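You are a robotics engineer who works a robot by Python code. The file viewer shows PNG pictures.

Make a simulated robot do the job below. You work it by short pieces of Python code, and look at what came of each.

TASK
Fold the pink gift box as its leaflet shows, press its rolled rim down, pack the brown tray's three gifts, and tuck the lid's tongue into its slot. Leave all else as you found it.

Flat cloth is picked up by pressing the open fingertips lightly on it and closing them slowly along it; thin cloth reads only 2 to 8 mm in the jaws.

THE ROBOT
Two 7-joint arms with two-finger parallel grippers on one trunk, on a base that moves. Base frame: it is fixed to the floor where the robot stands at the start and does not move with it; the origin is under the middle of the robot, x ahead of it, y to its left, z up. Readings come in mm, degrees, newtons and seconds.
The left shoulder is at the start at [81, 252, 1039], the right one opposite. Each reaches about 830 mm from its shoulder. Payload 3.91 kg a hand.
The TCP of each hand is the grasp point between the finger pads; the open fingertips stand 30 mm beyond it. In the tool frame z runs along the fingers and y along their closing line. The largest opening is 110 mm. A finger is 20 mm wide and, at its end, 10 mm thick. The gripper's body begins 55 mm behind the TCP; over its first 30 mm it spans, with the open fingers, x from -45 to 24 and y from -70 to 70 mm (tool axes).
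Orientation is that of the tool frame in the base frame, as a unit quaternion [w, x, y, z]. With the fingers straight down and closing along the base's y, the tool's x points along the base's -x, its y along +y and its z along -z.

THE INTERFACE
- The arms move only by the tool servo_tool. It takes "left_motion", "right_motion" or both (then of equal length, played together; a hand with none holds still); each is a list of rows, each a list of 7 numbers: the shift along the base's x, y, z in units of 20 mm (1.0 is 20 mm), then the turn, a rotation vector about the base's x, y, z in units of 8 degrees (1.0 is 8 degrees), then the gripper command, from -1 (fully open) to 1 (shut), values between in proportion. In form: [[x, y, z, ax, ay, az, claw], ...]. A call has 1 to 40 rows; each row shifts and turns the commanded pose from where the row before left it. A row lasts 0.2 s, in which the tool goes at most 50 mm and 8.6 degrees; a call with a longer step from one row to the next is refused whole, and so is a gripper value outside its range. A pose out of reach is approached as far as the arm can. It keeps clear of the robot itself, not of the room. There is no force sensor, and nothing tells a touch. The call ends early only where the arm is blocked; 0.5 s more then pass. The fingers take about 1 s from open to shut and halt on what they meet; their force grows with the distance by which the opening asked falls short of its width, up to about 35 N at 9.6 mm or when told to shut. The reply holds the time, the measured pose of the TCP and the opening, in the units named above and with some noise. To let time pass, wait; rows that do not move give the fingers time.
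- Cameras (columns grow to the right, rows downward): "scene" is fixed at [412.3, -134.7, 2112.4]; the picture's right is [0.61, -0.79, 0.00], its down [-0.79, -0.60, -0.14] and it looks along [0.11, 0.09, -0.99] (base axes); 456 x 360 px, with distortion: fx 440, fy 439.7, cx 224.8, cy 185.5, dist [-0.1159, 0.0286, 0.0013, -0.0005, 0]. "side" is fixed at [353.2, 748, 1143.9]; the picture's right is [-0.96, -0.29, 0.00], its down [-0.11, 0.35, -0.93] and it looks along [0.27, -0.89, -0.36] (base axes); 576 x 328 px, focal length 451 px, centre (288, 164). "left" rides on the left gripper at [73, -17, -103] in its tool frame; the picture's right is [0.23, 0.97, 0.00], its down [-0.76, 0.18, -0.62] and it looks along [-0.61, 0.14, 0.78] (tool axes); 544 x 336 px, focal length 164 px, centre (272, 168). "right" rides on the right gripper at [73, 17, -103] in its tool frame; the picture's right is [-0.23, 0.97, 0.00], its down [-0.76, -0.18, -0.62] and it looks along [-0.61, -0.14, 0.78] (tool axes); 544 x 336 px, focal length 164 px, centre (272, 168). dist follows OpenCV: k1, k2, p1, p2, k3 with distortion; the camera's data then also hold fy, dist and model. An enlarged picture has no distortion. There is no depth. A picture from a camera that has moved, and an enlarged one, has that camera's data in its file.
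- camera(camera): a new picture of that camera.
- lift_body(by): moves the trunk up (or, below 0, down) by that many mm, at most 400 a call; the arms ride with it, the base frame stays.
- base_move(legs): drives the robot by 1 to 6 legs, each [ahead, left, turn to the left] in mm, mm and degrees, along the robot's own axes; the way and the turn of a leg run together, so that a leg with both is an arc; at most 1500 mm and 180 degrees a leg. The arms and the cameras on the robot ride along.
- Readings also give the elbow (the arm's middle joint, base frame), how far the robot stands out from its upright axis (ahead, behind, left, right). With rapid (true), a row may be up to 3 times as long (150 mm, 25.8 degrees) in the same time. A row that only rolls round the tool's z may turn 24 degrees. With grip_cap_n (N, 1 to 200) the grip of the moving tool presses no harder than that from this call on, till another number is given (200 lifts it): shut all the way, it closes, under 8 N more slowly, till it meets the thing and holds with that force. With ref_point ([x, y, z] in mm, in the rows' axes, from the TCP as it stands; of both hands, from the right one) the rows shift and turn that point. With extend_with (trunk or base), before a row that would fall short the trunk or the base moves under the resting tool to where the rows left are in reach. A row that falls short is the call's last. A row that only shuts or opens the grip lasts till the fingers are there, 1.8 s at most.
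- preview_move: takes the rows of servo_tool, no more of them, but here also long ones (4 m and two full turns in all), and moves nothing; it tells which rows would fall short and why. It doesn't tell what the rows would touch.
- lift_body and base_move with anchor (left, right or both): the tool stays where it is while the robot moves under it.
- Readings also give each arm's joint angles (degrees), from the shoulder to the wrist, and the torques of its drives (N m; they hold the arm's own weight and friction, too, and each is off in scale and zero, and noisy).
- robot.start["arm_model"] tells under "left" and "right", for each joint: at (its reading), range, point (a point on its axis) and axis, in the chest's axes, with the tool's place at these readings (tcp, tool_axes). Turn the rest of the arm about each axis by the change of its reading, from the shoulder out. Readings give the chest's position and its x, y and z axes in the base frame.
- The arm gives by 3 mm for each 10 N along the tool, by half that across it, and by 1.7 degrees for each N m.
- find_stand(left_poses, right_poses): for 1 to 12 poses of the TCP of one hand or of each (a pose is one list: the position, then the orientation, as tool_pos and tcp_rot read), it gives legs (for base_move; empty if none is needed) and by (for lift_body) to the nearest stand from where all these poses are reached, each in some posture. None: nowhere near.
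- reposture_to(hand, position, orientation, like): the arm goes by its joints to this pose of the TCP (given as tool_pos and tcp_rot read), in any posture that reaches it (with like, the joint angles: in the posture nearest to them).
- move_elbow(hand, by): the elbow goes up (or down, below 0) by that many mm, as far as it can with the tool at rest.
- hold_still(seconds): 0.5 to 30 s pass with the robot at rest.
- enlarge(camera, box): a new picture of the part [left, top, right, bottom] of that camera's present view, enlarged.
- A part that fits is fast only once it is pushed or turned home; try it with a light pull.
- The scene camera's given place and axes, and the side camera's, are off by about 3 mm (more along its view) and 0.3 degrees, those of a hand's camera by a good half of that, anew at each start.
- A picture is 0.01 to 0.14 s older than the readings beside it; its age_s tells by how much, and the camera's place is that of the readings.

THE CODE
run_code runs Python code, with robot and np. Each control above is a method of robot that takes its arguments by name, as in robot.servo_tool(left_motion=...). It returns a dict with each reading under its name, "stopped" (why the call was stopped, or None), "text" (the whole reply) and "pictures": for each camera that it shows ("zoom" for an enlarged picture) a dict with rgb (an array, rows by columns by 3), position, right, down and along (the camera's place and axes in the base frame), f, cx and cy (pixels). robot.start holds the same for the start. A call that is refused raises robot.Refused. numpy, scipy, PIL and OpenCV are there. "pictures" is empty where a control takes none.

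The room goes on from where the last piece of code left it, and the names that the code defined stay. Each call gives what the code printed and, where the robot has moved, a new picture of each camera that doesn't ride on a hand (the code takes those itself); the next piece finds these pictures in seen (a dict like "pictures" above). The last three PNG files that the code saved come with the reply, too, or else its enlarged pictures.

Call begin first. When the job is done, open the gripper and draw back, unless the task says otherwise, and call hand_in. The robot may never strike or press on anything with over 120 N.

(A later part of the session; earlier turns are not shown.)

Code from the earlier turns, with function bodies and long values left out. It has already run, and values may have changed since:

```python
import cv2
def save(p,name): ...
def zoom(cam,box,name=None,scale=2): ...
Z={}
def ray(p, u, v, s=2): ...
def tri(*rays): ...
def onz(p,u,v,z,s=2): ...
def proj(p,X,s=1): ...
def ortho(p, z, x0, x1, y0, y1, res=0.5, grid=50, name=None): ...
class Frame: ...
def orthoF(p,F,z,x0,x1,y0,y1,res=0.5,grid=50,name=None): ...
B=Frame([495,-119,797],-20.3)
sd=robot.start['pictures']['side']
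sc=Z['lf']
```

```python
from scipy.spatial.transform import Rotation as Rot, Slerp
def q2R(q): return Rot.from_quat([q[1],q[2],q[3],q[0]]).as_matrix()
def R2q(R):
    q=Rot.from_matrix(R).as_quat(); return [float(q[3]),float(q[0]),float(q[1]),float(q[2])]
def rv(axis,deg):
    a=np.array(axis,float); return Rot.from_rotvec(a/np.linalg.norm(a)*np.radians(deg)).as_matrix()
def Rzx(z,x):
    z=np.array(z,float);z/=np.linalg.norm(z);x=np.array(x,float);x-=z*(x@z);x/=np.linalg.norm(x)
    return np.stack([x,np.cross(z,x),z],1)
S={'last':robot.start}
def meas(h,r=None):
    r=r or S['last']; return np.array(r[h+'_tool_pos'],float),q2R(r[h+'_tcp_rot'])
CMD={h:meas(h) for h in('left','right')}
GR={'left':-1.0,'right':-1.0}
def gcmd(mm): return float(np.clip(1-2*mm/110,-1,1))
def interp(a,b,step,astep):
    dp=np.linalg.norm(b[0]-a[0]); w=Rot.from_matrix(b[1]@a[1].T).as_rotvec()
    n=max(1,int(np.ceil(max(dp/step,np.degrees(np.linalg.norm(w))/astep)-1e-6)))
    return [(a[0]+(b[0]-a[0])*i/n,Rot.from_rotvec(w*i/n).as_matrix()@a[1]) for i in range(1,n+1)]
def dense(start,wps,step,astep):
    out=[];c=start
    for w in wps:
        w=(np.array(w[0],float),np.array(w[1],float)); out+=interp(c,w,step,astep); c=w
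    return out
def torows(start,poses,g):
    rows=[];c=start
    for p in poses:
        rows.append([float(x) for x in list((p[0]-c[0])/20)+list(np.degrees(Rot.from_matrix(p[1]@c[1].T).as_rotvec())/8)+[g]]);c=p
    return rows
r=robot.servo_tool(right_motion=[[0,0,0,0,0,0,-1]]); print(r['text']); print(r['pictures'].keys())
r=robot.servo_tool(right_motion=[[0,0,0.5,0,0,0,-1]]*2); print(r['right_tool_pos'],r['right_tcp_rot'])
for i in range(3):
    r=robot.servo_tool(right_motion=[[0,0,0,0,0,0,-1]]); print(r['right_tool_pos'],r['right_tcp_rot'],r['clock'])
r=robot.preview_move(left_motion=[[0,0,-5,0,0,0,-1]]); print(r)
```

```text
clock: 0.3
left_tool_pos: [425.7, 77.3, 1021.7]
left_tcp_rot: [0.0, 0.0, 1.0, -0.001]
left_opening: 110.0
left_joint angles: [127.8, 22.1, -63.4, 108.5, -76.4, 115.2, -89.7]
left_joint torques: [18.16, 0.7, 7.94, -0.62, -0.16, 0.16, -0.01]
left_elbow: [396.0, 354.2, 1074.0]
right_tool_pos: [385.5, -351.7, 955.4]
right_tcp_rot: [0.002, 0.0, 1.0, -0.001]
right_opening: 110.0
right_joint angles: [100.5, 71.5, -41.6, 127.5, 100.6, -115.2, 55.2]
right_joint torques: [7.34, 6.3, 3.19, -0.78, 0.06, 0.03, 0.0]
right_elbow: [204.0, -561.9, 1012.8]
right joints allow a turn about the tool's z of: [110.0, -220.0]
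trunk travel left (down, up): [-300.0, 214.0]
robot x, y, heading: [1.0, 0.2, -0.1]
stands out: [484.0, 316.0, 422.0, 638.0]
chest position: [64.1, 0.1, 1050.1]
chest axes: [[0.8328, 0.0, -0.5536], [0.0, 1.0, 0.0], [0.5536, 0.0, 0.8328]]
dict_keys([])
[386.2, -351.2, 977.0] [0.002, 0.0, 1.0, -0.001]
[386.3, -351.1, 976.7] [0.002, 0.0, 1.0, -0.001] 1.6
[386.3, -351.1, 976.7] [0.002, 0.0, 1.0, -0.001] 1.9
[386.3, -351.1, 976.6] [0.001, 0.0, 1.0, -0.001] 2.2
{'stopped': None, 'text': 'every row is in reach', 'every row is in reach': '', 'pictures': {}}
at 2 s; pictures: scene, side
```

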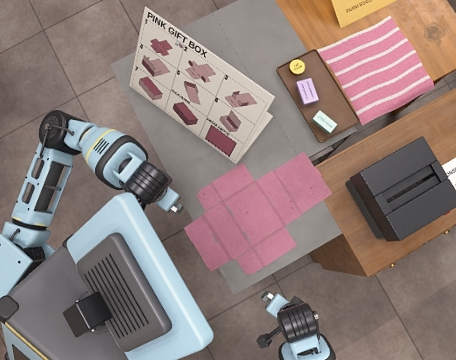

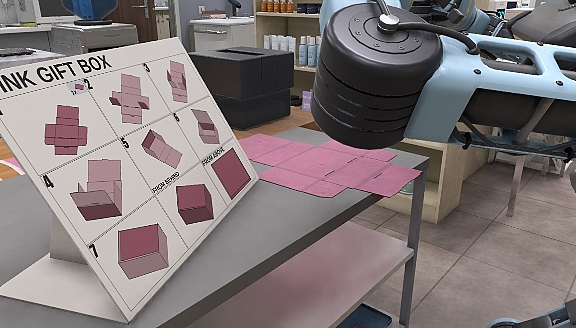

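```python
CMD['right']=(CMD['right'][0]+np.array([0,0,20.]),CMD['right'][1])
T=Frame([392.7,-72.6,796.5],-23.4)
def err(h):
    m=meas(h); c=CMD[h]
    return m[0]-c[0], np.degrees(Rot.from_matrix(m[1]@c[1].T).as_rotvec())
def status(hs=('left','right')):
    r=S['last']
    for h in hs:
        e=err(h); m=meas(h)
        print(h,'T-pos',T.l(m[0]),'err(T)',e[0]@T.R,'rot',e[1]@T.R,'open',r[h+'_opening'],'q',np.array(r[h+'_joint angles']).round(0))
def move(left=None,right=None,step=20,astep=6,gl=None,gr=None,quiet=False,**kw):
    W={'left':left,'right':right}; P={}
    if gl is not None: GR['left']=gcmd(gl)
    if gr is not None: GR['right']=gcmd(gr)
    for h in W:
        if W[h] is not None: P[h]=dense(CMD[h],W[h],step,astep)
    n=max(len(v) for v in P.values())
    for h in P: P[h]+= [P[h][-1]]*(n-len(P[h]))
    for i in range(0,n,40):
        args={h+'_motion':torows(CMD[h],P[h][i:i+40],GR[h]) for h in P}
        r=robot.servo_tool(**args,**kw); S['last']=r
        for h in P: CMD[h]=P[h][i:i+40][-1]
        extra=[l for l in r['text'].split('\n') if not any(l.startswith(k) for k in ('clock','left_','right_','trunk travel','robot x','stands out','chest ','left joints allow','right joints allow'))]
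        if extra and not quiet: print('NOTE',extra)
        if r['stopped']:
            print('STOPPED',r['stopped']); status(P.keys())
            for h in P: CMD[h]=meas(h)
            raise RuntimeError('stopped')
    if not quiet: status(P.keys())
    return r
def grip(h,mm,**kw):
    GR[h]=gcmd(mm); r=robot.servo_tool(**{h+'_motion':[[0,0,0,0,0,0,GR[h]]]},**kw); S['last']=r
    print(h,'opening',r[h+'_opening']); return r
def prev(h,wps,step=50,astep=8.5):
    P=dense(CMD[h],wps,step,astep)
    if len(P)>40: P=dense(CMD[h],wps,400,60)
    r=robot.preview_move(**{h+'_motion':torows(CMD[h],P,GR[h])}); print(h,len(P),'rows:',r['text'])
def cam(c,name=None,scale=2):
    p=robot.camera(camera=c)['pictures'][c]
    if name: save(cv2.resize(p['rgb'],None,fx=scale,fy=scale,interpolation=cv2.INTER_CUBIC),name)
    return p
p0,R0=CMD['right']
move(right=[(p0,R0@rv([0,0,1],-90)),(p0,R0@rv([0,0,1],-180))],astep=8)
Z['back']=cam('right','a.png')
move(right=[(p0,R0@rv([0,0,1],-90)),(p0,R0)],astep=8)
```

```text
right T-pos [ 104.1 -258.3  178.3] err(T) [-0.1  0.7 -0.6] rot [-0.   0.1 -0.1] open 110.0 q [ 114.   73.  -53.  126.  105. -114. -125.]
right T-pos [ 104.2 -258.4  178.7] err(T) [-0.1  0.6 -0.2] rot [ 0.  -0.1  0.1] open 110.0 q [ 122.   74.  -62.  126.  106. -111.   54.]
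at 13 s; pictures: scene, side, a.png
```

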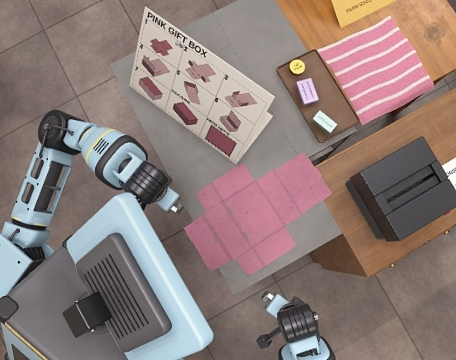

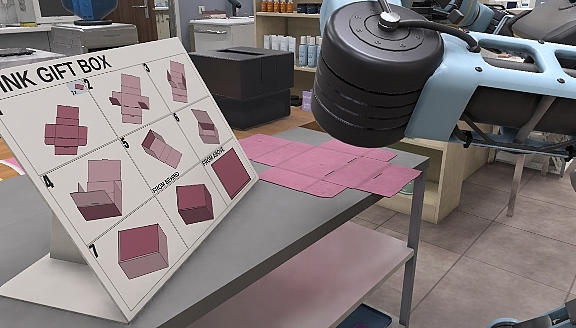

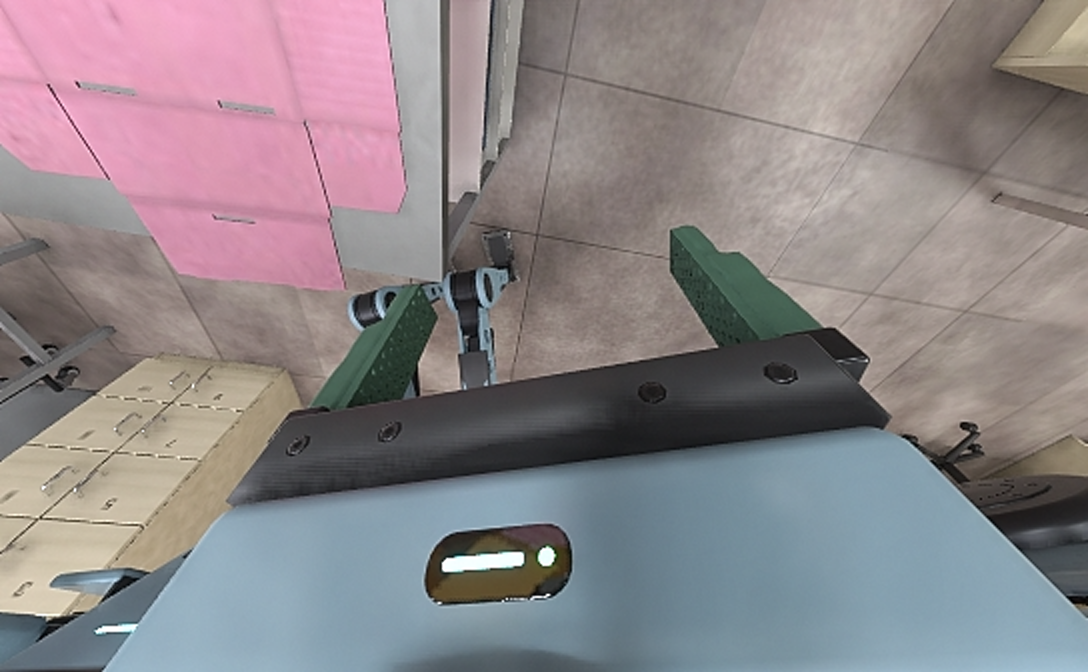

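```python
for px in [(290,372),(150,358),(300,408),(115,330),(995,200)]:
    w=onz(Z['back'],*px,0); print(px,w,T.l(w))
AM=robot.start['arm_model']
def fk(h,q,chest=None):
    m=AM[h]; R=np.eye(3);t=np.zeros(3); pts=[];axs=[]
    for i in range(7):
        a=np.array(m['axis'][i]);p=np.array(m['point'][i])
        pts.append(R@p+t);axs.append(R@a)
        Ri=Rot.from_rotvec(a*np.radians(q[i]-m['at'][i])).as_matrix()
        t=t+R@(p-Ri@p);R=R@Ri
    P=R@np.array(m['tcp'])+t; RR=R@np.array(m['tool_axes']).T
    cp,cR=chest if chest is not None else (np.array(S['last']['chest position']),np.array(S['last']['chest axes']).T)
    return cR@P+cp,cR@RR,np.array(pts)@cR.T+cp,np.array(axs)@cR.T
for h in('left','right'):
    f=fk(h,S['last'][h+'_joint angles']); print(f[0],meas(h)[0]); print(f[1].round(2)); print(f[2])
```

```text
(290, 372) [-318.3 1021.1    0. ] [-1086.9   721.4  -796.5]
(150, 358) [-102.6 1570.4    0. ] [-1107.1  1311.2  -796.5]
(300, 408) [-552.5 1150.8    0. ] [-1353.3   747.4  -796.5]
(115, 330) [  56.7 1562.3    0. ] [-957.7 1367.  -796.5]
(995, 200) [ -160.2 -1683.9     0. ] [  132.5 -1698.3  -796.5]
[ 424.5   76.1 1022.7] [ 424.4   78.  1022.3]
[[-1.  0.  0.]
 [ 0.  1. -0.]
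 [-0. -0. -1.]]
[[  81.   181.  1036.1]
 [  81.   251.  1036.1]
 [ 173.2  288.6 1043.7]
 [ 397.3  351.4 1075.7]
 [ 425.7  265.3 1124. ]
 [ 424.5   76.1 1212.7]
 [ 424.5   76.1 1157.7]]
[ 385.6 -352.3  976.5] [ 385.7 -351.1  975.2]
[[-1. -0.  0.]
 [-0.  1. -0.]
 [-0. -0. -1.]]
[[  81.  -183.  1036.1]
 [  81.  -253.  1036.1]
 [ 108.2 -349.1 1035.1]
 [ 197.5 -566.  1046.2]
 [ 272.1 -510.6 1089.8]
 [ 384.5 -352.  1166.5]
 [ 384.7 -352.  1111.5]]
at 13 s; pictures: none, as the robot has not moved
```

```python
from scipy.optimize import least_squares
def fkfast(h,q,chest):
    return fk(h,q,chest)
def ik(h,p,R,q0,chest=None,w=0.02):
    rg=np.array(AM[h]['range']);mid=rg.mean(1);half=(rg[:,1]-rg[:,0])/2
    q=np.array(q0,float)
    for it in range(60):
        P,RR,pts,axs=fk(h,q,chest)
        e=np.r_[(p-P)/200,Rot.from_matrix(R@RR.T).as_rotvec()]
        J=np.vstack([np.cross(axs,P-pts).T/200,axs.T])
        Ji=J.T@np.linalg.inv(J@J.T+1e-4*np.eye(6))
        s=(q-mid)/half
        dq=Ji@e+(np.eye(7)-Ji@J)@(-0.15*s**5)
        dq=np.degrees(dq); m=np.abs(dq).max()
        if m>15: dq*=15/m
        q=np.clip(q+dq,rg[:,0],rg[:,1])
        if m<0.3 and np.linalg.norm(e)<1e-3: break
    P,RR,pts,axs=fk(h,q,chest)
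    return q,np.linalg.norm(p-P)+np.degrees(np.linalg.norm(Rot.from_matrix(R@RR.T).as_rotvec())),pts
def chest_at(X,Y,deg=0,dz=0):
    Rz=T.R@rv([0,0,1],deg); c=T.w([X,Y,0]);c[2]=0
    return (c+Rz@np.array([63.1,0,1050.1+dz]),Rz@np.array(robot.start['chest axes']).T)
def about(pose,pt,axis,deg):
    R=rv(axis,deg);pt=np.array(pt,float);return (R@(pose[0]-pt)+pt,R@pose[1])
def W(F,pose): return (F.w(pose[0]),F.R@pose[1])
def earpose(s,al,e,sd,tip=(-32,124),zc=0.8):
    # s=+1 left, -1 right. tip: where the finger tips' middle lies on the flat ear
    a=np.radians(al); d=np.array([np.sin(a),-s*np.cos(a),0]); x=np.array([-np.cos(a),-s*np.sin(a),0])
    P=(np.array([tip[0],s*tip[1],zc])-30*d,Rzx(d,x))
    P=about(P,[0,0,zc],[0,1,0],e)
    return about(P,[0,s*81.5,zc],[1,0,0],s*sd)
for X,dz in [(-480,0),(-560,0),(-560,100),(-620,0)]:
    ch=chest_at(X,0,0,dz); print('stand',X,dz)
    for h,s in(('left',1),('right',-1)):
        q=np.array(S['last'][h+'_joint angles'])
        for e,sd in [(90,90),(90,45),(100,10),(90,0),(45,0),(0,0)]:
            q,er,pts=ik(h,*W(T,earpose(s,25,e,sd)),q,ch)
            print(h,e,sd,q.round(0),round(er,1),'elbow',T.l(pts[3]).round(0),'wrist',T.l(pts[5]).round(0))
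```

```text
stand -480 0
left 90 90 [ 137.    4. -106.   89.  -80.  100.   -8.] 0.0 elbow [-73. 248. 312.] wrist [ -0. -43. 243.]
left 90 45 [125.  40. -89. 112. -81.  73. -20.] 0.0 elbow [-128.  445.  250.] wrist [ -0. 164. 260.]
left 100 10 [103.  56. -77. 106. -55.  54. -50.] 0.0 elbow [-201.  512.  175.] wrist [ 22. 298. 164.]
left 90 0 [ 92.  60. -71. 109. -49.  47. -70.] 0.0 elbow [-232.  526.  151.] wrist [  0. 323. 126.]
left 45 0 [  74.   68.  -63.  124.  -58.   21. -109.] 0.0 elbow [-292.  550.  137.] wrist [-88. 323.  89.]
left 0 0 [  24.   23.   -2.  120.  -80.   54. -158.] 0.0 elbow [-421.  381.  -65.] wrist [-125.  323.    1.]
right 90 90 [ 139.    4. -108.   89.  102.  -99.  171.] 0.0 elbow [ -75. -246.  320.] wrist [  0.  44. 243.]
right 90 45 [127.  40. -91. 112. 100. -71. 160.] 0.0 elbow [-128. -445.  260.] wrist [   0. -164.  260.]
right 100 10 [101.  56. -74. 106. 123. -56. 131.] 0.0 elbow [-202. -511.  168.] wrist [  22. -298.  164.]
right 90 0 [ 80.  57. -55. 109. 122. -53. 116.] 0.0 elbow [-241. -516.  115.] wrist [   0. -323.  126.]
right 45 0 [ 61.  64. -46. 124. 112. -28.  79.] 0.0 elbow [-307. -541.  104.] wrist [ -88. -323.   89.]
right 0 0 [ 26.  36. -12. 120. 111. -40.  17.] 0.0 elbow [-407. -444.  -31.] wrist [-125. -323.    1.]
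stand -560 0
left 90 90 [ 134.   -0. -106.   68.  -85.  102.  -24.] 0.0 elbow [-151.  221.  293.] wrist [ -0. -43. 243.]
left 90 45 [125.  33. -89.  92. -78.  75. -33.] 0.0 elbow [-186.  410.  252.] wrist [ -0. 164. 260.]
left 100 10 [105.  45. -75.  86. -53.  63. -57.] 0.0 elbow [-236.  468.  169.] wrist [ 22. 298. 164.]
left 90 0 [ 96.  49. -69.  89. -48.  57. -73.] 0.0 elbow [-263.  484.  140.] wrist [  0. 323. 126.]
left 45 0 [  78.   57.  -59.  108.  -57.   31. -110.] 0.0 elbow [-327.  518.  109.] wrist [-88. 323.  89.]
left 0 0 [  39.   23.   -7.  106.  -78.   54. -159.] 0.0 elbow [-422.  378.  -62.] wrist [-125.  323.    1.]
right 90 90 [ 132.    0. -103.   68.   93. -104.  156.] 0.0 elbow [-150. -223.  285.] wrist [  0.  44. 243.]
right 90 45 [123.  33. -86.  92. 100. -76. 148.] 0.0 elbow [-186. -410.  242.] wrist [   0. -164.  260.]
right 100 10 [ 99.  44. -66.  86. 121. -67. 126.] 0.0 elbow [-239. -462.  146.] wrist [  22. -298.  164.]
right 90 0 [ 84.  44. -50.  89. 119. -65. 113.] 0.0 elbow [-272. -467.   94.] wrist [   0. -323.  126.]
right 45 0 [ 65.  50. -40. 108. 109. -42.  78.] 0.0 elbow [-343. -496.   60.] wrist [ -88. -323.   89.]
right 0 0 [ 41.  31. -15. 106. 110. -45.  18.] 0.0 elbow [-416. -418.  -40.] wrist [-125. -323.    1.]
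stand -560 100
left 90 90 [ 121.   -1. -106.   65.  -95.   98.  -23.] 0.0 elbow [-149.  216.  321.] wrist [ -0. -43. 243.]
left 90 45 [113.  33. -89.  90. -87.  69. -35.] 0.0 elbow [-189.  407.  290.] wrist [ -0. 164. 260.]
left 100 10 [ 94.  41. -73.  78. -56.  61. -67.] 0.0 elbow [-242.  450.  217.] wrist [ 22. 298. 164.]
left 90 0 [ 85.  43. -66.  79. -50.  57. -85.] 0.0 elbow [-269.  460.  188.] wrist [  0. 323. 126.]
left 45 0 [  62.   47.  -48.   96.  -59.   37. -124.] 0.0 elbow [-348.  482.  139.] wrist [-88. 323.  89.]
left 0 0 [  37.    8.    3.   89.  -83.   68. -172.] 5.0 elbow [-432.  301.   15.] wrist [-125.  323.    1.]
right 90 90 [ 116.   -0.  -96.   65.   75. -104.  155.] 0.0 elbow [-151. -221.  294.] wrist [  0.  44. 243.]
right 90 45 [106.  32. -78.  90.  86. -76. 145.] 0.0 elbow [-195. -403.  256.] wrist [   0. -164.  260.]
right 100 10 [ 87.  39. -62.  78. 116. -66. 116.] 0.0 elbow [-250. -441.  191.] wrist [  22. -298.  164.]
right 90 0 [ 74.  38. -46.  79. 115. -66. 102.] 0.0 elbow [-286. -438.  145.] wrist [   0. -323.  126.]
right 45 0 [ 54.  41. -34.  96. 109. -45.  62.] 0.0 elbow [-366. -457.  104.] wrist [ -88. -323.   89.]
right 0 0 [ 38.  21. -11.  89. 112. -55.  -1.] 0.0 elbow [-429. -365.   32.] wrist [-125. -323.    1.]
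stand -620 0
left 90 90 [ 129.   -8. -103.   44.  -93.  104.  -40.] 0.0 elbow [-216.  176.  266.] wrist [ -0. -43. 243.]
left 90 45 [122.  26. -84.  74. -79.  80. -43.] 0.0 elbow [-228.  371.  237.] wrist [ -0. 164. 260.]
left 100 10 [105.  35. -69.  66. -55.  73. -62.] 0.0 elbow [-263.  418.  160.] wrist [ 22. 298. 164.]
left 90 0 [ 97.  38. -63.  71. -51.  67. -76.] 0.0 elbow [-287.  438.  129.] wrist [  0. 323. 126.]
left 45 0 [  80.   48.  -53.   94.  -59.   41. -111.] 0.0 elbow [-354.  481.   87.] wrist [-88. 323.  89.]
left 0 0 [  49.   21.   -9.   93.  -77.   56. -162.] 0.0 elbow [-426.  365.  -51.] wrist [-125.  323.    1.]
right 90 90 [ 126.   -8.  -96.   44.   80. -107.  139.] 0.0 elbow [-215. -178.  253.] wrist [  0.  43. 243.]
right 90 45 [117.  25. -76.  74.  95. -85. 138.] 0.0 elbow [-228. -367.  215.] wrist [   0. -164.  260.]
right 100 10 [100.  33. -60.  66. 117. -76. 120.] 0.0 elbow [-265. -411.  141.] wrist [  22. -298.  164.]
right 90 0 [ 89.  34. -48.  71. 117. -73. 108.] 0.0 elbow [-291. -421.   97.] wrist [   0. -323.  126.]
right 45 0 [ 70.  41. -37.  94. 108. -50.  74.] 0.0 elbow [-363. -457.   47.] wrist [ -88. -323.   89.]
right 0 0 [ 51.  26. -16.  93. 110. -50.  16.] 0.0 elbow [-424. -392.  -37.] wrist [-125. -323.    1.]
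at 13 s; pictures: none, as the robot has not moved
```

```python
def resync():
    for h in CMD: CMD[h]=meas(h)
r=robot.base_move(legs=[[-104,142,0],[0,0,-23.3]]); S['last']=r; print(r['text']); resync(); status()
print(T.l([*r['robot x, y, heading'][:2],0]))
```

```text
clock: 15.9
left_tool_pos: [319.2, 48.1, 1022.3]
left_tcp_rot: [0.0, 0.198, 0.98, 0.001]
left_opening: 110.0
left_joint angles: [128.5, 22.1, -63.5, 108.3, -75.9, 115.1, -89.7]
left_joint torques: [18.03, 0.97, 7.77, -1.4, -0.05, -0.06, 0.08]
left_elbow: [397.9, 309.4, 1074.2]
right_tool_pos: [114.9, -330.8, 975.5]
right_tcp_rot: [0.002, 0.198, 0.98, -0.001]
right_opening: 110.0
right_joint angles: [121.7, 74.2, -61.4, 126.0, 105.5, -111.5, 54.4]
right_joint torques: [7.56, 0.84, 3.29, -1.62, 0.05, -0.06, 0.03]
right_elbow: [-139.7, -453.6, 1045.6]
trunk travel left (down, up): [-297.0, 217.0]
robot x, y, heading: [-100.5, 143.5, -22.9]
stands out: [484.0, 316.0, 422.0, 638.0]
chest position: [-43.4, 117.8, 1047.0]
chest axes: [[0.7654, -0.324, -0.556], [0.3897, 0.9209, -0.0002], [0.5121, -0.2165, 0.8312]]
left T-pos [-115.4   81.6  225.8] err(T) [0. 0. 0.] rot [0. 0. 0.] open 110.0 q [128.  22. -64. 108. -76. 115. -90.]
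right T-pos [-152.4 -347.3  179. ] err(T) [0. 0. 0.] rot [0. 0. 0.] open 110.0 q [ 122.   74.  -61.  126.  106. -112.   54.]
[-538.5    2.5 -796.5]
at 16 s; pictures: scene, side
```

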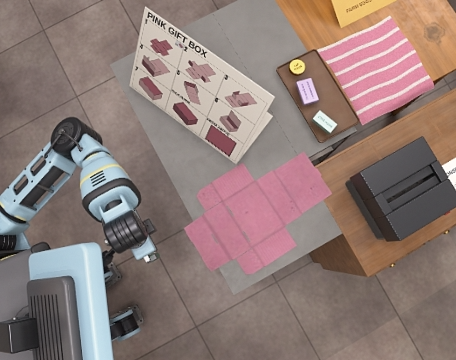

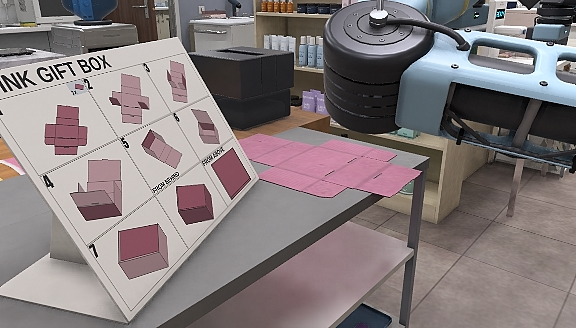

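```python
def TP(p,z,x): return W(T,(np.array(p,float),Rzx(z,x)))
DOWN=([0,0,-1],[-1,0,0])
pl=earpose(1,25,0,0); 
wl=[W(T,(np.array([-150,220,150.]),rv([1,0,0],45)@pl[1])),W(T,(np.array([-140,230,10.]),pl[1]))]
prev('left',wl)
wr=[TP([40,-135,120],*DOWN)]
prev('right',wr)
move(left=wl,step=30,astep=7,gl=40)
move(right=wr,step=30,gr=0)
```

```text
left 13 rows: left hand would fall short: row 7 (row 7: joint 4 at its end (1 is at the shoulder); short by 17.0 mm and 6.0 degrees; another posture of the arm reaches the last pose; with extend_with the robot looks for a place from which the rows are in reach)
right 6 rows: every row is in reach
NOTE ['left hand out of reach, approached as far as the arm can: row 8 (row 8: joint 4 at its end (1 is at the shoulder); short by 18.0 mm and 6.0 degrees)']
left T-pos [-146.1  204.5  157.5] err(T) [ -6.1 -25.5 147.5] rot [49.8  1.9 -2.2] open 39.7 q [ 101.   78.  -52.  144.  -86.   59. -105.]
right T-pos [  39.1 -137.   120.1] err(T) [-0.9 -2.   0.1] rot [-0.3  0.2  0.1] open 0.0 q [ 125.   27.  -80.   84.   90. -101.   57.]
at 20 s; pictures: scene, side
```

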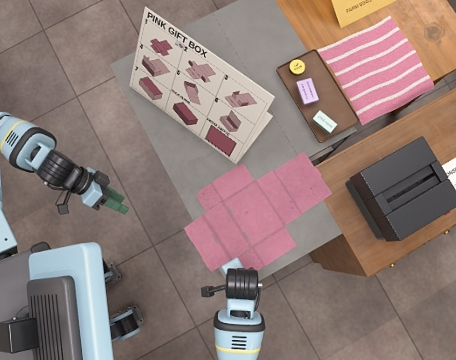

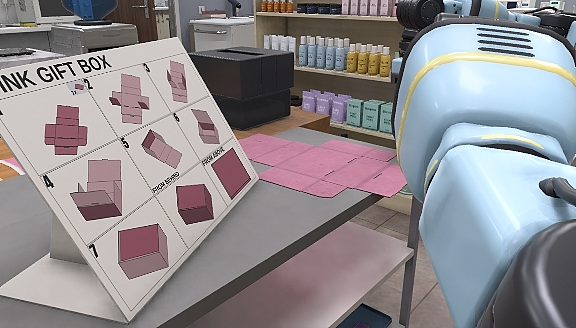

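```python
def move(left=None,right=None,step=20,astep=6,gl=None,gr=None,quiet=False,check=True,**kw):
    Wp={'left':left,'right':right}; P={}
    if gl is not None: GR['left']=gcmd(gl)
    if gr is not None: GR['right']=gcmd(gr)
    for h in Wp:
        if Wp[h] is not None: P[h]=dense(CMD[h],Wp[h],step,astep)
    n=max(len(v) for v in P.values())
    for h in P: P[h]+= [P[h][-1]]*(n-len(P[h]))
    for i in range(0,n,40):
        args={h+'_motion':torows(CMD[h],P[h][i:i+40],GR[h]) for h in P}
        if check:
            pv=robot.preview_move(**args)
            if 'every row is in reach' not in pv['text']: raise RuntimeError('preview: '+pv['text'])
        r=robot.servo_tool(**args,**kw); S['last']=r
        for h in P: CMD[h]=P[h][i:i+40][-1]
        extra=[l for l in r['text'].split('\n') if not any(l.startswith(k) for k in ('clock','left_','right_','trunk travel','robot x','stands out','chest ','left joints allow','right joints allow'))]
        if extra: print('NOTE',extra)
        if r['stopped'] or 'out of reach' in r['text']:
            print('STOPPED',r['stopped']); status(P.keys())
            for h in P: CMD[h]=meas(h)
            raise RuntimeError('stopped')
    if not quiet: status(P.keys())
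    return r
CMD['left']=meas('left')
wl=[W(T,(np.array([-100,195,60.]),rv([1,0,0],30)@pl[1])),W(T,(np.array([-100,190,-20.]),pl[1]))]
move(left=wl,step=30,astep=7)
move(right=[TP([40,-135,60],*DOWN)])
zoom('side',[330,80,470,200],'a.png'); cam('right','b.png'); cam('left','c.png')
```

```text
left T-pos [-100.4  190.5  -21.2] err(T) [-0.4  0.5 -1.2] rot [-0.2  0.4 -0.2] open 39.7 q [  25.   39.   -9.  114.  -59.   44. -172.]
right T-pos [  38.5 -136.9   61.3] err(T) [-1.5 -1.9  1.3] rot [-0.2 -0.   0.2] open 0.0 q [120.  28. -82.  86.  86. -96.  58.]
at 24 s; pictures: scene, side, a.png, b.png, c.png
```

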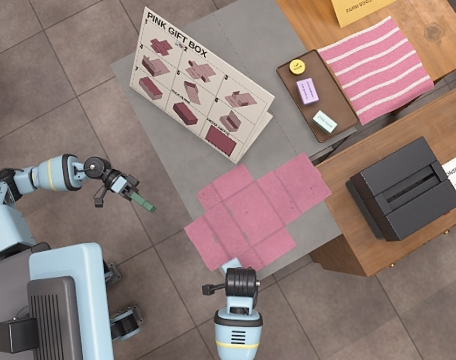

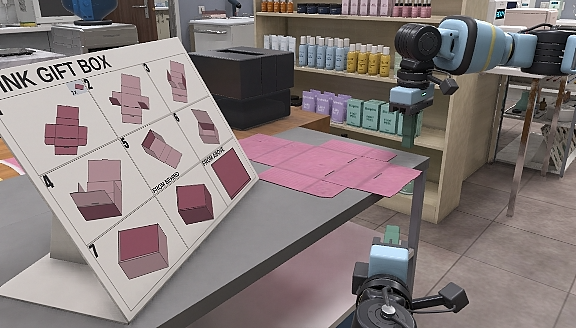

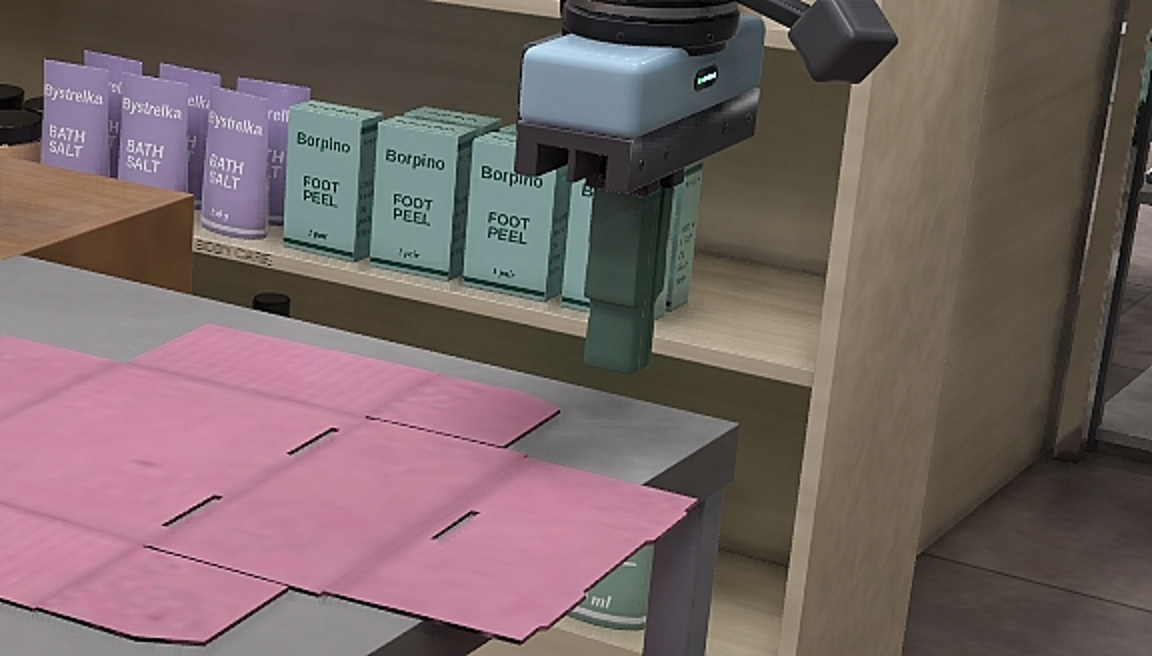

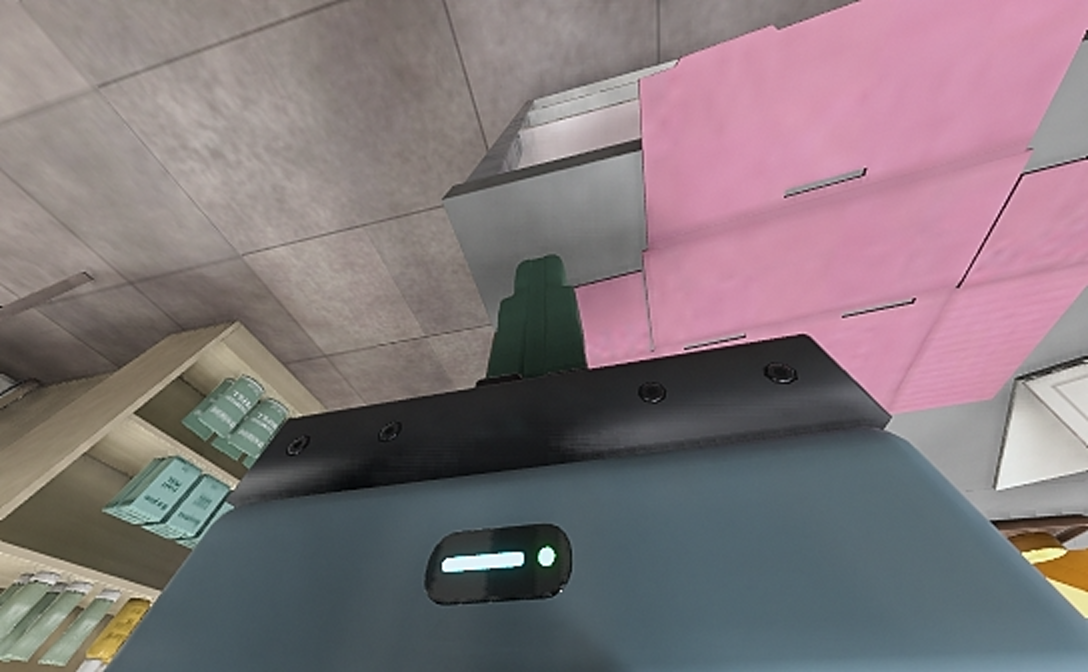

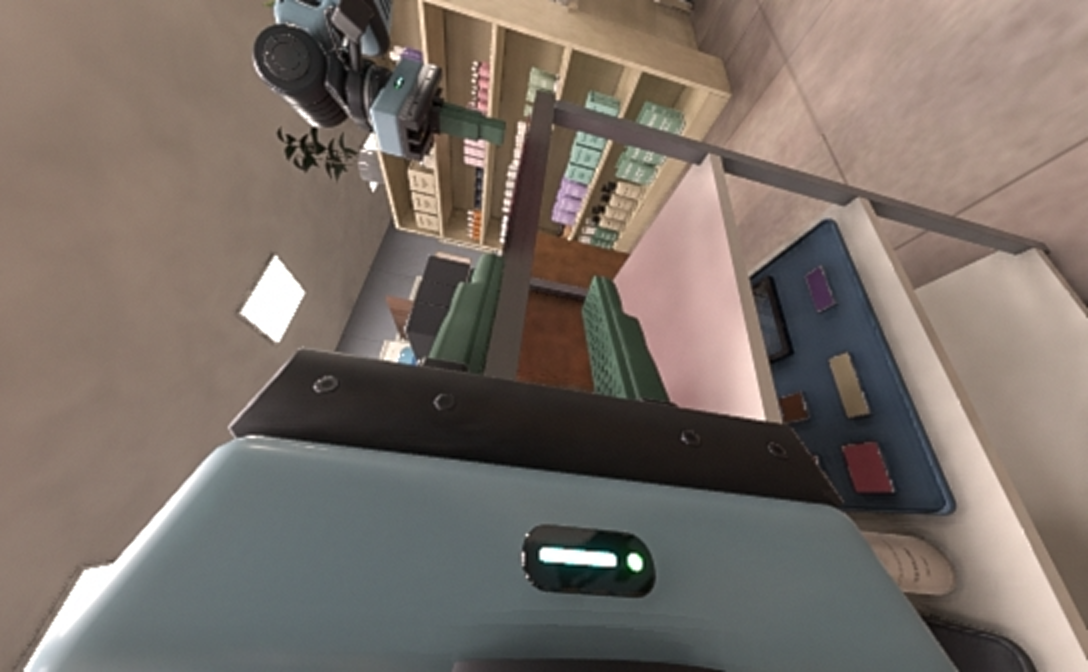

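```python
move(right=[TP([30,-135,36],*DOWN)])
for z in [34,33,32,31,30,29,28,27]:
    r=move(right=[TP([30,-135,z],*DOWN)]*2,quiet=True); e=err('right')[0]@T.R
    print(z,T.l(meas('right')[0]),e,r['right_joint torques'])
    if e[2]>2.8: break
zoom('side',[370,110,466,170],'a.png')
move(right=[TP([30,-135,45],*DOWN)])
```

```text
right T-pos [  29.2 -136.5   37.3] err(T) [-0.8 -1.5  1.3] rot [-0.2 -0.   0.2] open 0.0 q [118.  29. -84.  88.  84. -94.  59.]
34 [  30.7 -136.7   35.4] [ 0.7 -1.7  1.4] [13.51, 1.37, 4.32, 0.33, 0.0, 0.05, -0.02]
33 [  29.2 -136.1   34. ] [-0.8 -1.1  1. ] [13.61, 0.8, 4.27, 0.22, -0.01, 0.05, -0.05]
32 [  29.9 -137.2   33.5] [-0.1 -2.2  1.5] [13.42, 0.87, 4.22, 0.31, 0.05, 0.03, -0.03]
31 [  29.9 -137.2   33.5] [-0.1 -2.2  2.5] [11.54, 0.52, 3.52, 1.23, 0.5, 0.1, 0.05]
30 [  29.9 -137.2   33.5] [-0.1 -2.2  3.5] [11.5, 0.01, 3.2, 0.23, 0.14, 0.13, -0.06]
right T-pos [  30.2 -137.    45.8] err(T) [ 0.2 -2.   0.8] rot [-0.2 -0.   0.2] open 0.0 q [118.  29. -83.  88.  85. -95.  59.]
at 28 s; pictures: scene, side, a.png
```

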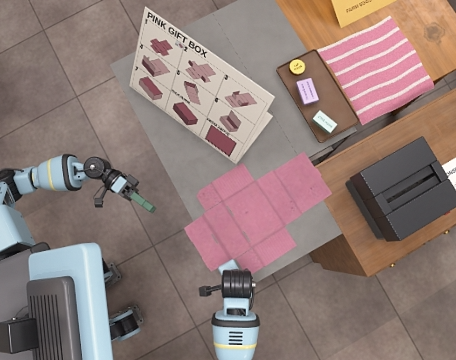

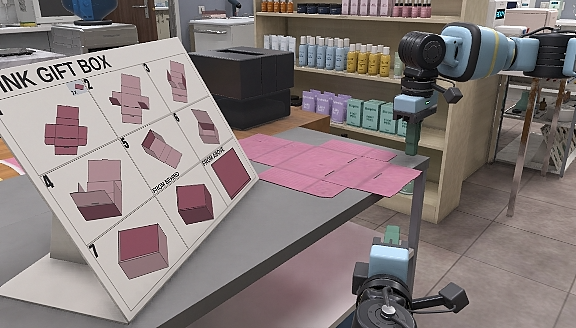

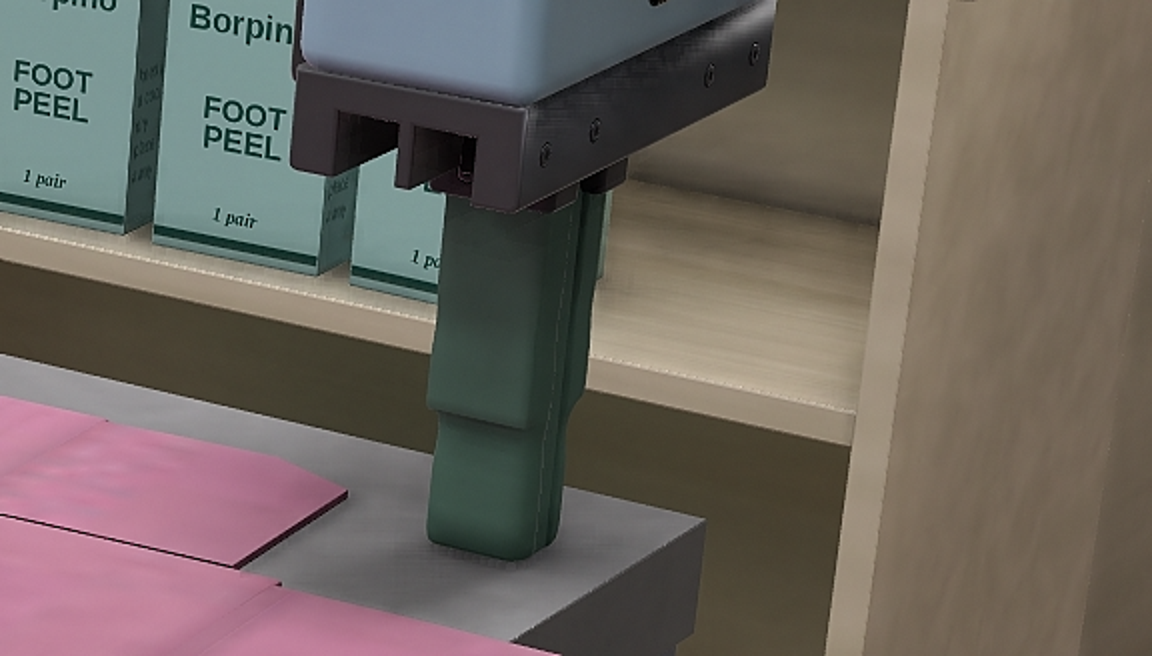

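```python
T=Frame([392.7,-72.6,800.0],-23.4)
B=Frame([495,-119,800],-20.3)
def zoom_on(c,pts,margin=8,name=None,scale=2):
    p=robot.camera(camera=c)['pictures'][c]
    uv=proj(p,np.array(pts,float)); H,Wd=p['rgb'].shape[:2]
    l,t=uv.min(0)-margin; r_,b=uv.max(0)+margin
    l=max(0,l);t=max(0,t);r_=min(Wd,r_);b=min(H,b)
    z=zoom(c,[l,t,np.ceil(r_),np.ceil(b)],name,scale); z['cam']=c
    if c in CMD: z['tool']=meas(c)
    return z
def still(s=0.5):
    S['last']=robot.hold_still(seconds=s)
corn=B.w([[-144,78,1],[-144,-78,1],[-60,149,1],[-60,-149,1],[115,149,1],[115,-149,1],[292,78,1],[292,-78,1]])
CAL=[]
def yawpose(p,yaw,tilt=0):
    return W(T,(np.array(p,float),rv([0,0,1],yaw)@rv([0,1,0],tilt)@Rzx(*DOWN)))
ims=[]
for p,yaw,tilt in [([150,-60,130],0,0),([130,60,150],70,0),([130,-70,130],-80,0),([60,-20,150],-170,0)]:
    if yaw==-170: move(right=[yawpose([100,-50,150],-120)],step=30,astep=8,quiet=True,gr=110) if False else None
    try:
        move(right=[yawpose(p,yaw,tilt)],step=30,astep=8,quiet=True,gr=110); still()
        z=zoom_on('right',corn); CAL.append(z); ims.append(z['rgb']); status(['right'])
    except RuntimeError as e: print(e)
while len(ims)%2: ims.append(ims[0]*0)
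save(np.vstack([np.hstack(ims[i:i+2]) for i in range(0,len(ims),2)]),'a.png')
```

```text
right T-pos [149.2 -61.4 132.8] err(T) [-0.8 -1.4  2.8] rot [ 0.  -0.1  0.1] open 109.6 q [131. -10. -80.  15.  84. -99.  25.]
preview: right hand would fall short: row 1, 2, 3, 4, 5, 6, 7, 8, 9 (row 1: the arm would meet the robot's body; short by 5.0 mm and 3.0 degrees; no clear posture reaches the last pose from here; it does with the base 100.0 mm ahead and 0.0 to the left; it does with the tool turned by [1.0, -30.0, 0.0] degrees about the base axes; with extend_with the robot looks for a place from which the rows are in reach)
right T-pos [131.1 -70.2 131. ] err(T) [ 1.1 -0.2  1. ] rot [-0.2 -0.   0. ] open 109.6 q [ 129.    3.  -80.   40.   86. -100.  118.]
preview: right hand would fall short: row 9, 10, 11, 12 (row 9: joint 3, 7 at its end (1 is at the shoulder); short by 9.0 mm and 8.0 degrees; another posture of the arm reaches the last pose; with extend_with the robot looks for a place from which the rows are in reach)
at 33 s; pictures: scene, side, a.png
```

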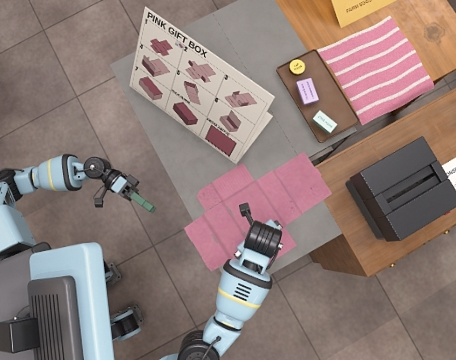

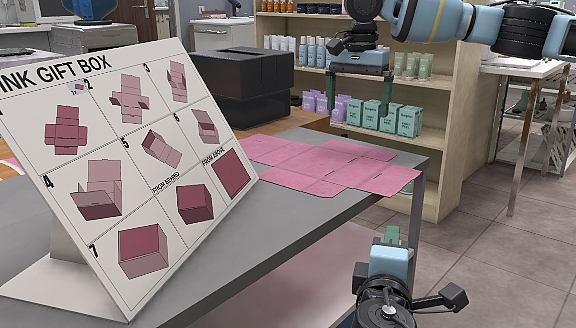

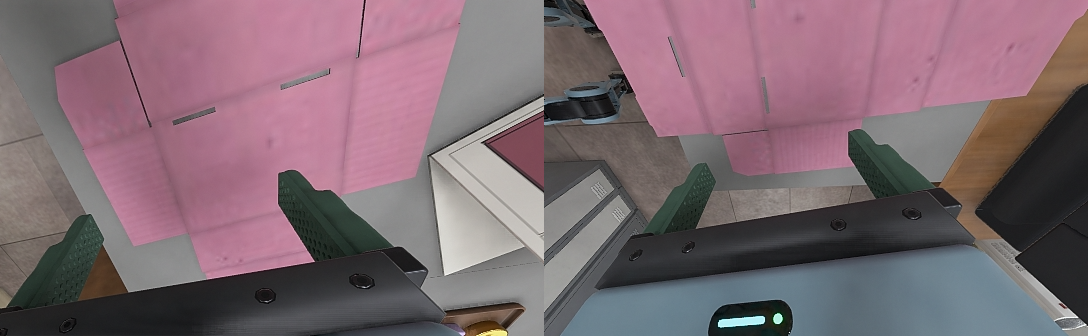

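```python
ims=[]
def tryview(h,pose,**kw):
    try:
        move(**{h:pose},step=30,astep=8,quiet=True); still()
        z=zoom_on(h,corn); CAL.append(z); ims.append(z['rgb']); status([h])
    except RuntimeError as e: print(e)
grip('right',0)
tryview('right',[yawpose([90,-160,130],-70,-10)])
tryview('right',[yawpose([60,-120,120],0,-10),yawpose([50,-60,110],10,-30)])
tryview('right',[yawpose([70,-150,120],80,-30)])
move(right=[yawpose([0,-290,120],0,0)],step=30,astep=8)
grip('left',0)
tryview('left',[W(T,(np.array([-70,170,90.]),rv([1,0,0],30)@pl[1])),yawpose([20,90,120],-20,-30)])
tryview('left',[yawpose([50,70,110],-75,-25)])
tryview('left',[yawpose([70,30,130],20,-10)])
while len(ims)%2: ims.append(ims[0]*0)
save(np.vstack([np.hstack(ims[i:i+2]) for i in range(0,len(ims),2)]),'a.png')
```

```text
right opening 0.3
right T-pos [  89.9 -162.8  128.5] err(T) [-0.1 -2.8 -1.5] rot [-0.3  0.1 -0.2] open 0.3 q [ 128.   22.  -83.   71.   82. -104.  118.]
right T-pos [ 48.2 -62.4 110.7] err(T) [-1.8 -2.4  0.7] rot [-0.  -0.  -0.2] open 0.3 q [125.  26. -86. 102.  65. -83.  67.]
right T-pos [  71.3 -151.1  121.3] err(T) [ 1.3 -1.1  1.3] rot [ 0.1 -0.1  0. ] open 0.3 q [120.  39. -75.  84. 103. -77. -35.]
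right T-pos [  -0.7 -291.   120.7] err(T) [-0.7 -1.   0.7] rot [-0.1 -0.2 -0.1] open 0.3 q [130.  52. -86.  98.  95. -98.  47.]
left opening 0.0
left T-pos [ 19.5  90.1 120.9] err(T) [-0.5  0.1  0.9] rot [0.1 0.1 0.1] open 0.0 q [ 107.   28.  -60.  110. -122.   97. -131.]
preview: left hand would fall short: row 6, 7 (row 6: joint 7 at its end (1 is at the shoulder); short by 6.0 mm and 8.0 degrees; another posture of the arm reaches the last pose; with extend_with the robot looks for a place from which the rows are in reach)
left T-pos [ 71.1  31.  130.7] err(T) [1.1 1.  0.7] rot [-0.   0.1  0.2] open 0.0 q [ 124.    7.  -75.   70. -105.  103. -100.]
at 51 s; pictures: scene, side, a.png
```

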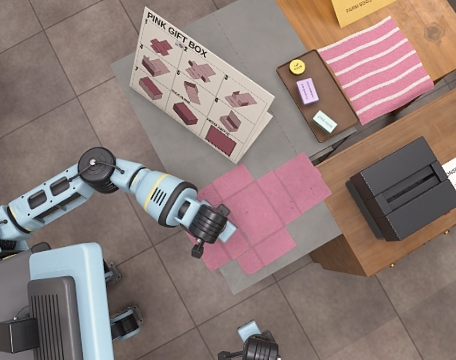

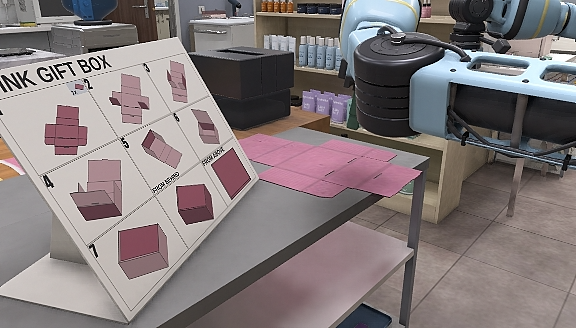

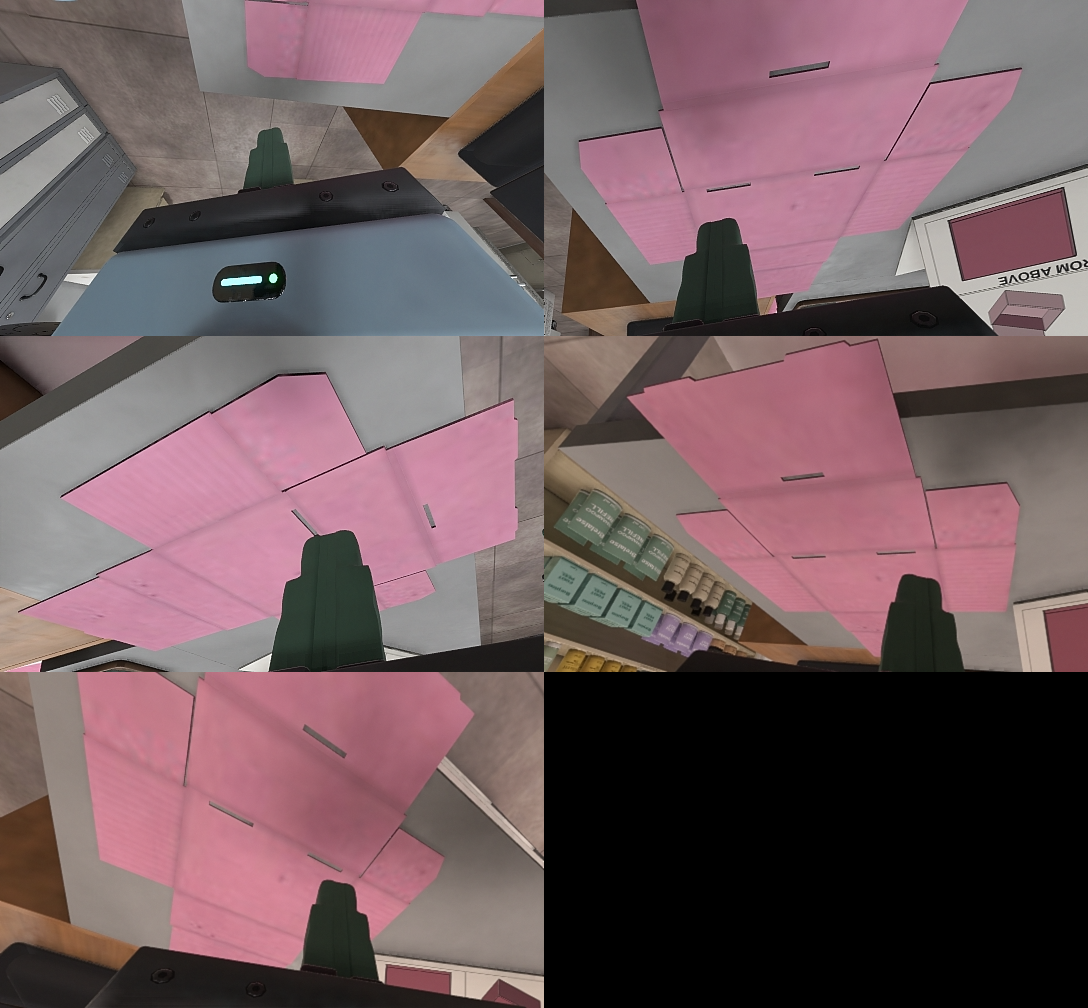

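```python
from scipy.ndimage import map_coordinates, gaussian_filter
for k in('f','b','blank','s1','s2'): Z[k]['cam']='scene'
Z['d1']['cam']='side'
CORR={c:np.zeros(6) for c in('left','right','scene','side')}
def fix(p,corr=None):
    c=(corr or CORR)[p['cam']]; A=np.stack([p['right'],p['down'],p['along']],1).astype(float)
    u,_,vt=np.linalg.svd(A); A=u@vt
    A2=A@Rot.from_rotvec(np.radians(c[3:])).as_matrix()
    q=dict(p); q['position']=np.array(p['position'])+A@c[:3]; q['right'],q['down'],q['along']=A2.T; return q
D0=dict(sv=149,su1=115,eu=-60,ev=148,hwb=81,ub=179.5,hwl=77.6,ul=292,hi0=79,hi1=76,ui=-142,s0=0.5,s1=4.2,sa=26.5,sb=63.5,l0=-79.5,l1=-83,lw=16.5,hwf=82.2)
def segs(D):
    L=[]
    for s in(1,-1):
        a=[((3,D['sv']),(D['su1']-3,D['sv']),(0,1)),((D['su1'],88),(D['su1'],146),(1,0)),((D['eu'],88),(D['eu'],135),(-1,0)),((-38,D['ev']),(-4,D['ev']),(0,1)),
           ((120,D['hwb']),(176,D['hwb']),(0,1)),((184,D['hwl']),(288,D['hwl']),(0,1)),((D['ul'],20),(D['ul'],74),(1,0)),
           ((-77,D['hi0']),(-140,D['hi1']),(0,1)),((D['ui'],0),(D['ui'],23),(-1,0)),
           ((D['s0'],30),(D['s0'],60),(1,0)),((D['s1'],30),(D['s1'],60),(-1,0)),((D['l0'],0),(D['l0'],14),(-1,0)),((D['l1'],0),(D['l1'],14),(1,0)),
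           ((-69,D['hwf']),(-63,D['hwf']),(0,1))]
        for p,q,n in a: L.append(((p[0],s*p[1]),(q[0],s*q[1]),(n[0],s*n[1])))
    return np.array(L,float)
def pinkness(p):
    a=p['rgb'].astype(float); return gaussian_filter(np.clip(a[...,0]-a[...,1],0,None)+0.5*np.clip(a[...,2]-a[...,1],-30,None),0.7)
def sample_pts(D,ids):
    L=segs(D); out=L[ids[:,0].astype(int)]; t=ids[:,1:2]
    return out[:,0]*(1-t)+out[:,1]*t,out[:,2]
L=segs(D0); IDS=np.array([(i,t) for i in range(len(L)) for t in np.linspace(0,1,max(2,int(np.linalg.norm(L[i,1]-L[i,0])/8)))])
def find_edges(q,X,N,w):
    # X world pts, N outward normals (world); search +-w mm
    ts=np.linspace(-w,w,41); P=X[:,None]+N[:,None]*ts[None,:,None]
    uv=proj(q,P); K=q.get('_k'); 
    if K is None: K=pinkness(q)
    H,Wd=K.shape
    v=map_coordinates(K,[uv[...,1],uv[...,0]],order=1,mode='nearest')
    ok=(uv[...,0].min(1)>2)&(uv[...,0].max(1)<Wd-3)&(uv[...,1].min(1)>2)&(uv[...,1].max(1)<H-3)&((X-q['position'])@q['along']>10)
    g=-np.gradient(v,axis=1); g=gaussian_filter(g,(0,1)); j=g.argmax(1); idx=np.arange(len(X))
    ok&=(j>2)&(j<38)&(v.max(1)-v.min(1)>35)&(v.max(1)>55)
    return uv[idx,j],ok
def fit(views,D,pose,corr,free_dims=True,free_cams=True,ws=(9,5,2.5,2)):
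    keys=[k for k in D if k not in('sa','sb','lw','s0')] if free_dims else []
    cams=sorted({v['cam'] for v in views}) if free_cams else []
    x=np.r_[pose,[D[k] for k in keys],np.concatenate([corr[c] for c in cams]) if cams else []]
    def unpack(x):
        DD=dict(D);DD.update(zip(keys,x[3:3+len(keys)])); cc=dict(corr)
        for i,c in enumerate(cams): cc[c]=x[3+len(keys)+6*i:][:6]
        return Frame([x[0],x[1],800],x[2]),DD,cc
    for v in views: v['_k']=pinkness(v)
    for w in ws:
        F,DD,cc=unpack(x); P,N=sample_pts(DD,IDS)
        X=F.w(np.c_[P,np.full(len(P),1.5)]); Nw=np.c_[N,np.zeros(len(P))]@F.R.T
        obs=[find_edges(fix(v,cc),X,Nw,w) for v in views]
        def res(x,split=False):
            F,DD,cc=unpack(x); P,N=sample_pts(DD,IDS); out=[]
            for v,(uv,ok) in zip(views,obs):
                q=fix(v,cc); u=uv[ok]
                d=q['along']+np.outer((u[:,0]-q['cx'])/q['f'],q['right'])+np.outer((u[:,1]-q['cy'])/q['f'],q['down'])
                Y=F.l(q['position']+d*((801.5-q['position'][2])/d[:,2])[:,None])
                out.append(((Y[:,:2]-P[ok])*N[ok]).sum(1)*(0.5 if v['cam']=='side' else 1))
            if split: return out
            for c in cams:
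                s=(3,3,5,.3,.3,.3) if c in('scene','side') else (1.7,1.7,2.5,.17,.17,.17)
                out.append(cc[c]/np.array(s))
            return np.concatenate(out)
        x=least_squares(res,x,loss='soft_l1',f_scale=0.6).x
    print([(v['cam'],len(o),round(float(np.median(np.abs(o))),2)) for v,o in zip(views,res(x,True)) if len(o)])
    return unpack(x)
F1,D1,C1=fit(CAL+[Z['f'],Z['b'],Z['d1']],D0,[496,-119,-20.3],CORR)
print(F1.o,F1.deg,{k:round(float(v),1) for k,v in D1.items()});print({k:v.round(2).tolist() for k,v in C1.items()})
```

```text
[('right', 62, 0.17), ('right', 54, 0.33), ('right', 30, 0.15), ('right', 63, 0.3), ('right', 88, 0.16), ('left', 63, 0.25), ('left', 89, 0.17), ('scene', 102, 0.11), ('scene', 105, 0.07), ('side', 86, 0.13)]
[ 497.  -120.5  800. ] -20.021619237135383 {'sv': 148.0, 'su1': 113.8, 'eu': -59.3, 'ev': 146.5, 'hwb': 80.6, 'ub': -27359.0, 'hwl': 77.1, 'ul': 290.1, 'hi0': 78.4, 'hi1': 75.6, 'ui': -140.6, 's0': 0.5, 's1': 4.1, 'sa': 26.5, 'sb': 63.5, 'l0': -78.6, 'l1': -81.9, 'lw': 16.5, 'hwf': 81.6}
{'left': [-1.96, -1.87, -1.99, 0.09, 0.04, 0.12], 'right': [0.74, 1.61, 3.16, -0.09, 0.01, 0.0], 'scene': [0.57, 0.0, 7.2, 0.01, 0.1, -0.08], 'side': [1.54, -0.75, 13.45, 0.14, 0.2, 0.17]}
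at 51 s; pictures: none, as the robot has not moved
```

```python
CORR=C1; D1['ub']=178.2; DIM=D1; B=F1
def zf(c,box,name=None,scale=2):
    p=zoom(c,box,name,scale); p['cam']=c; return fix(p)
def zon(c,pts,margin=8,name=None,scale=2): return fix(zoom_on(c,pts,margin,name,scale))
orthoF(fix(Z['all']|{'cam':'scene'}),T,0,-60,420,-220,620,res=0.8,grid=50,name='a.png')
orthoF(fix(CAL[3]),B,1.5,-100,30,-100,100,res=0.2,grid=10,name='b.png')
orthoF(fix(CAL[4]),T,0,-40,150,-200,60,res=0.25,grid=10,name='c.png')
print(T.l(B.o),B.deg-T.deg)
```

```text
[114.8  -2.6   0. ] 3.378380762864616
at 51 s; pictures: a.png, b.png, c.png
```

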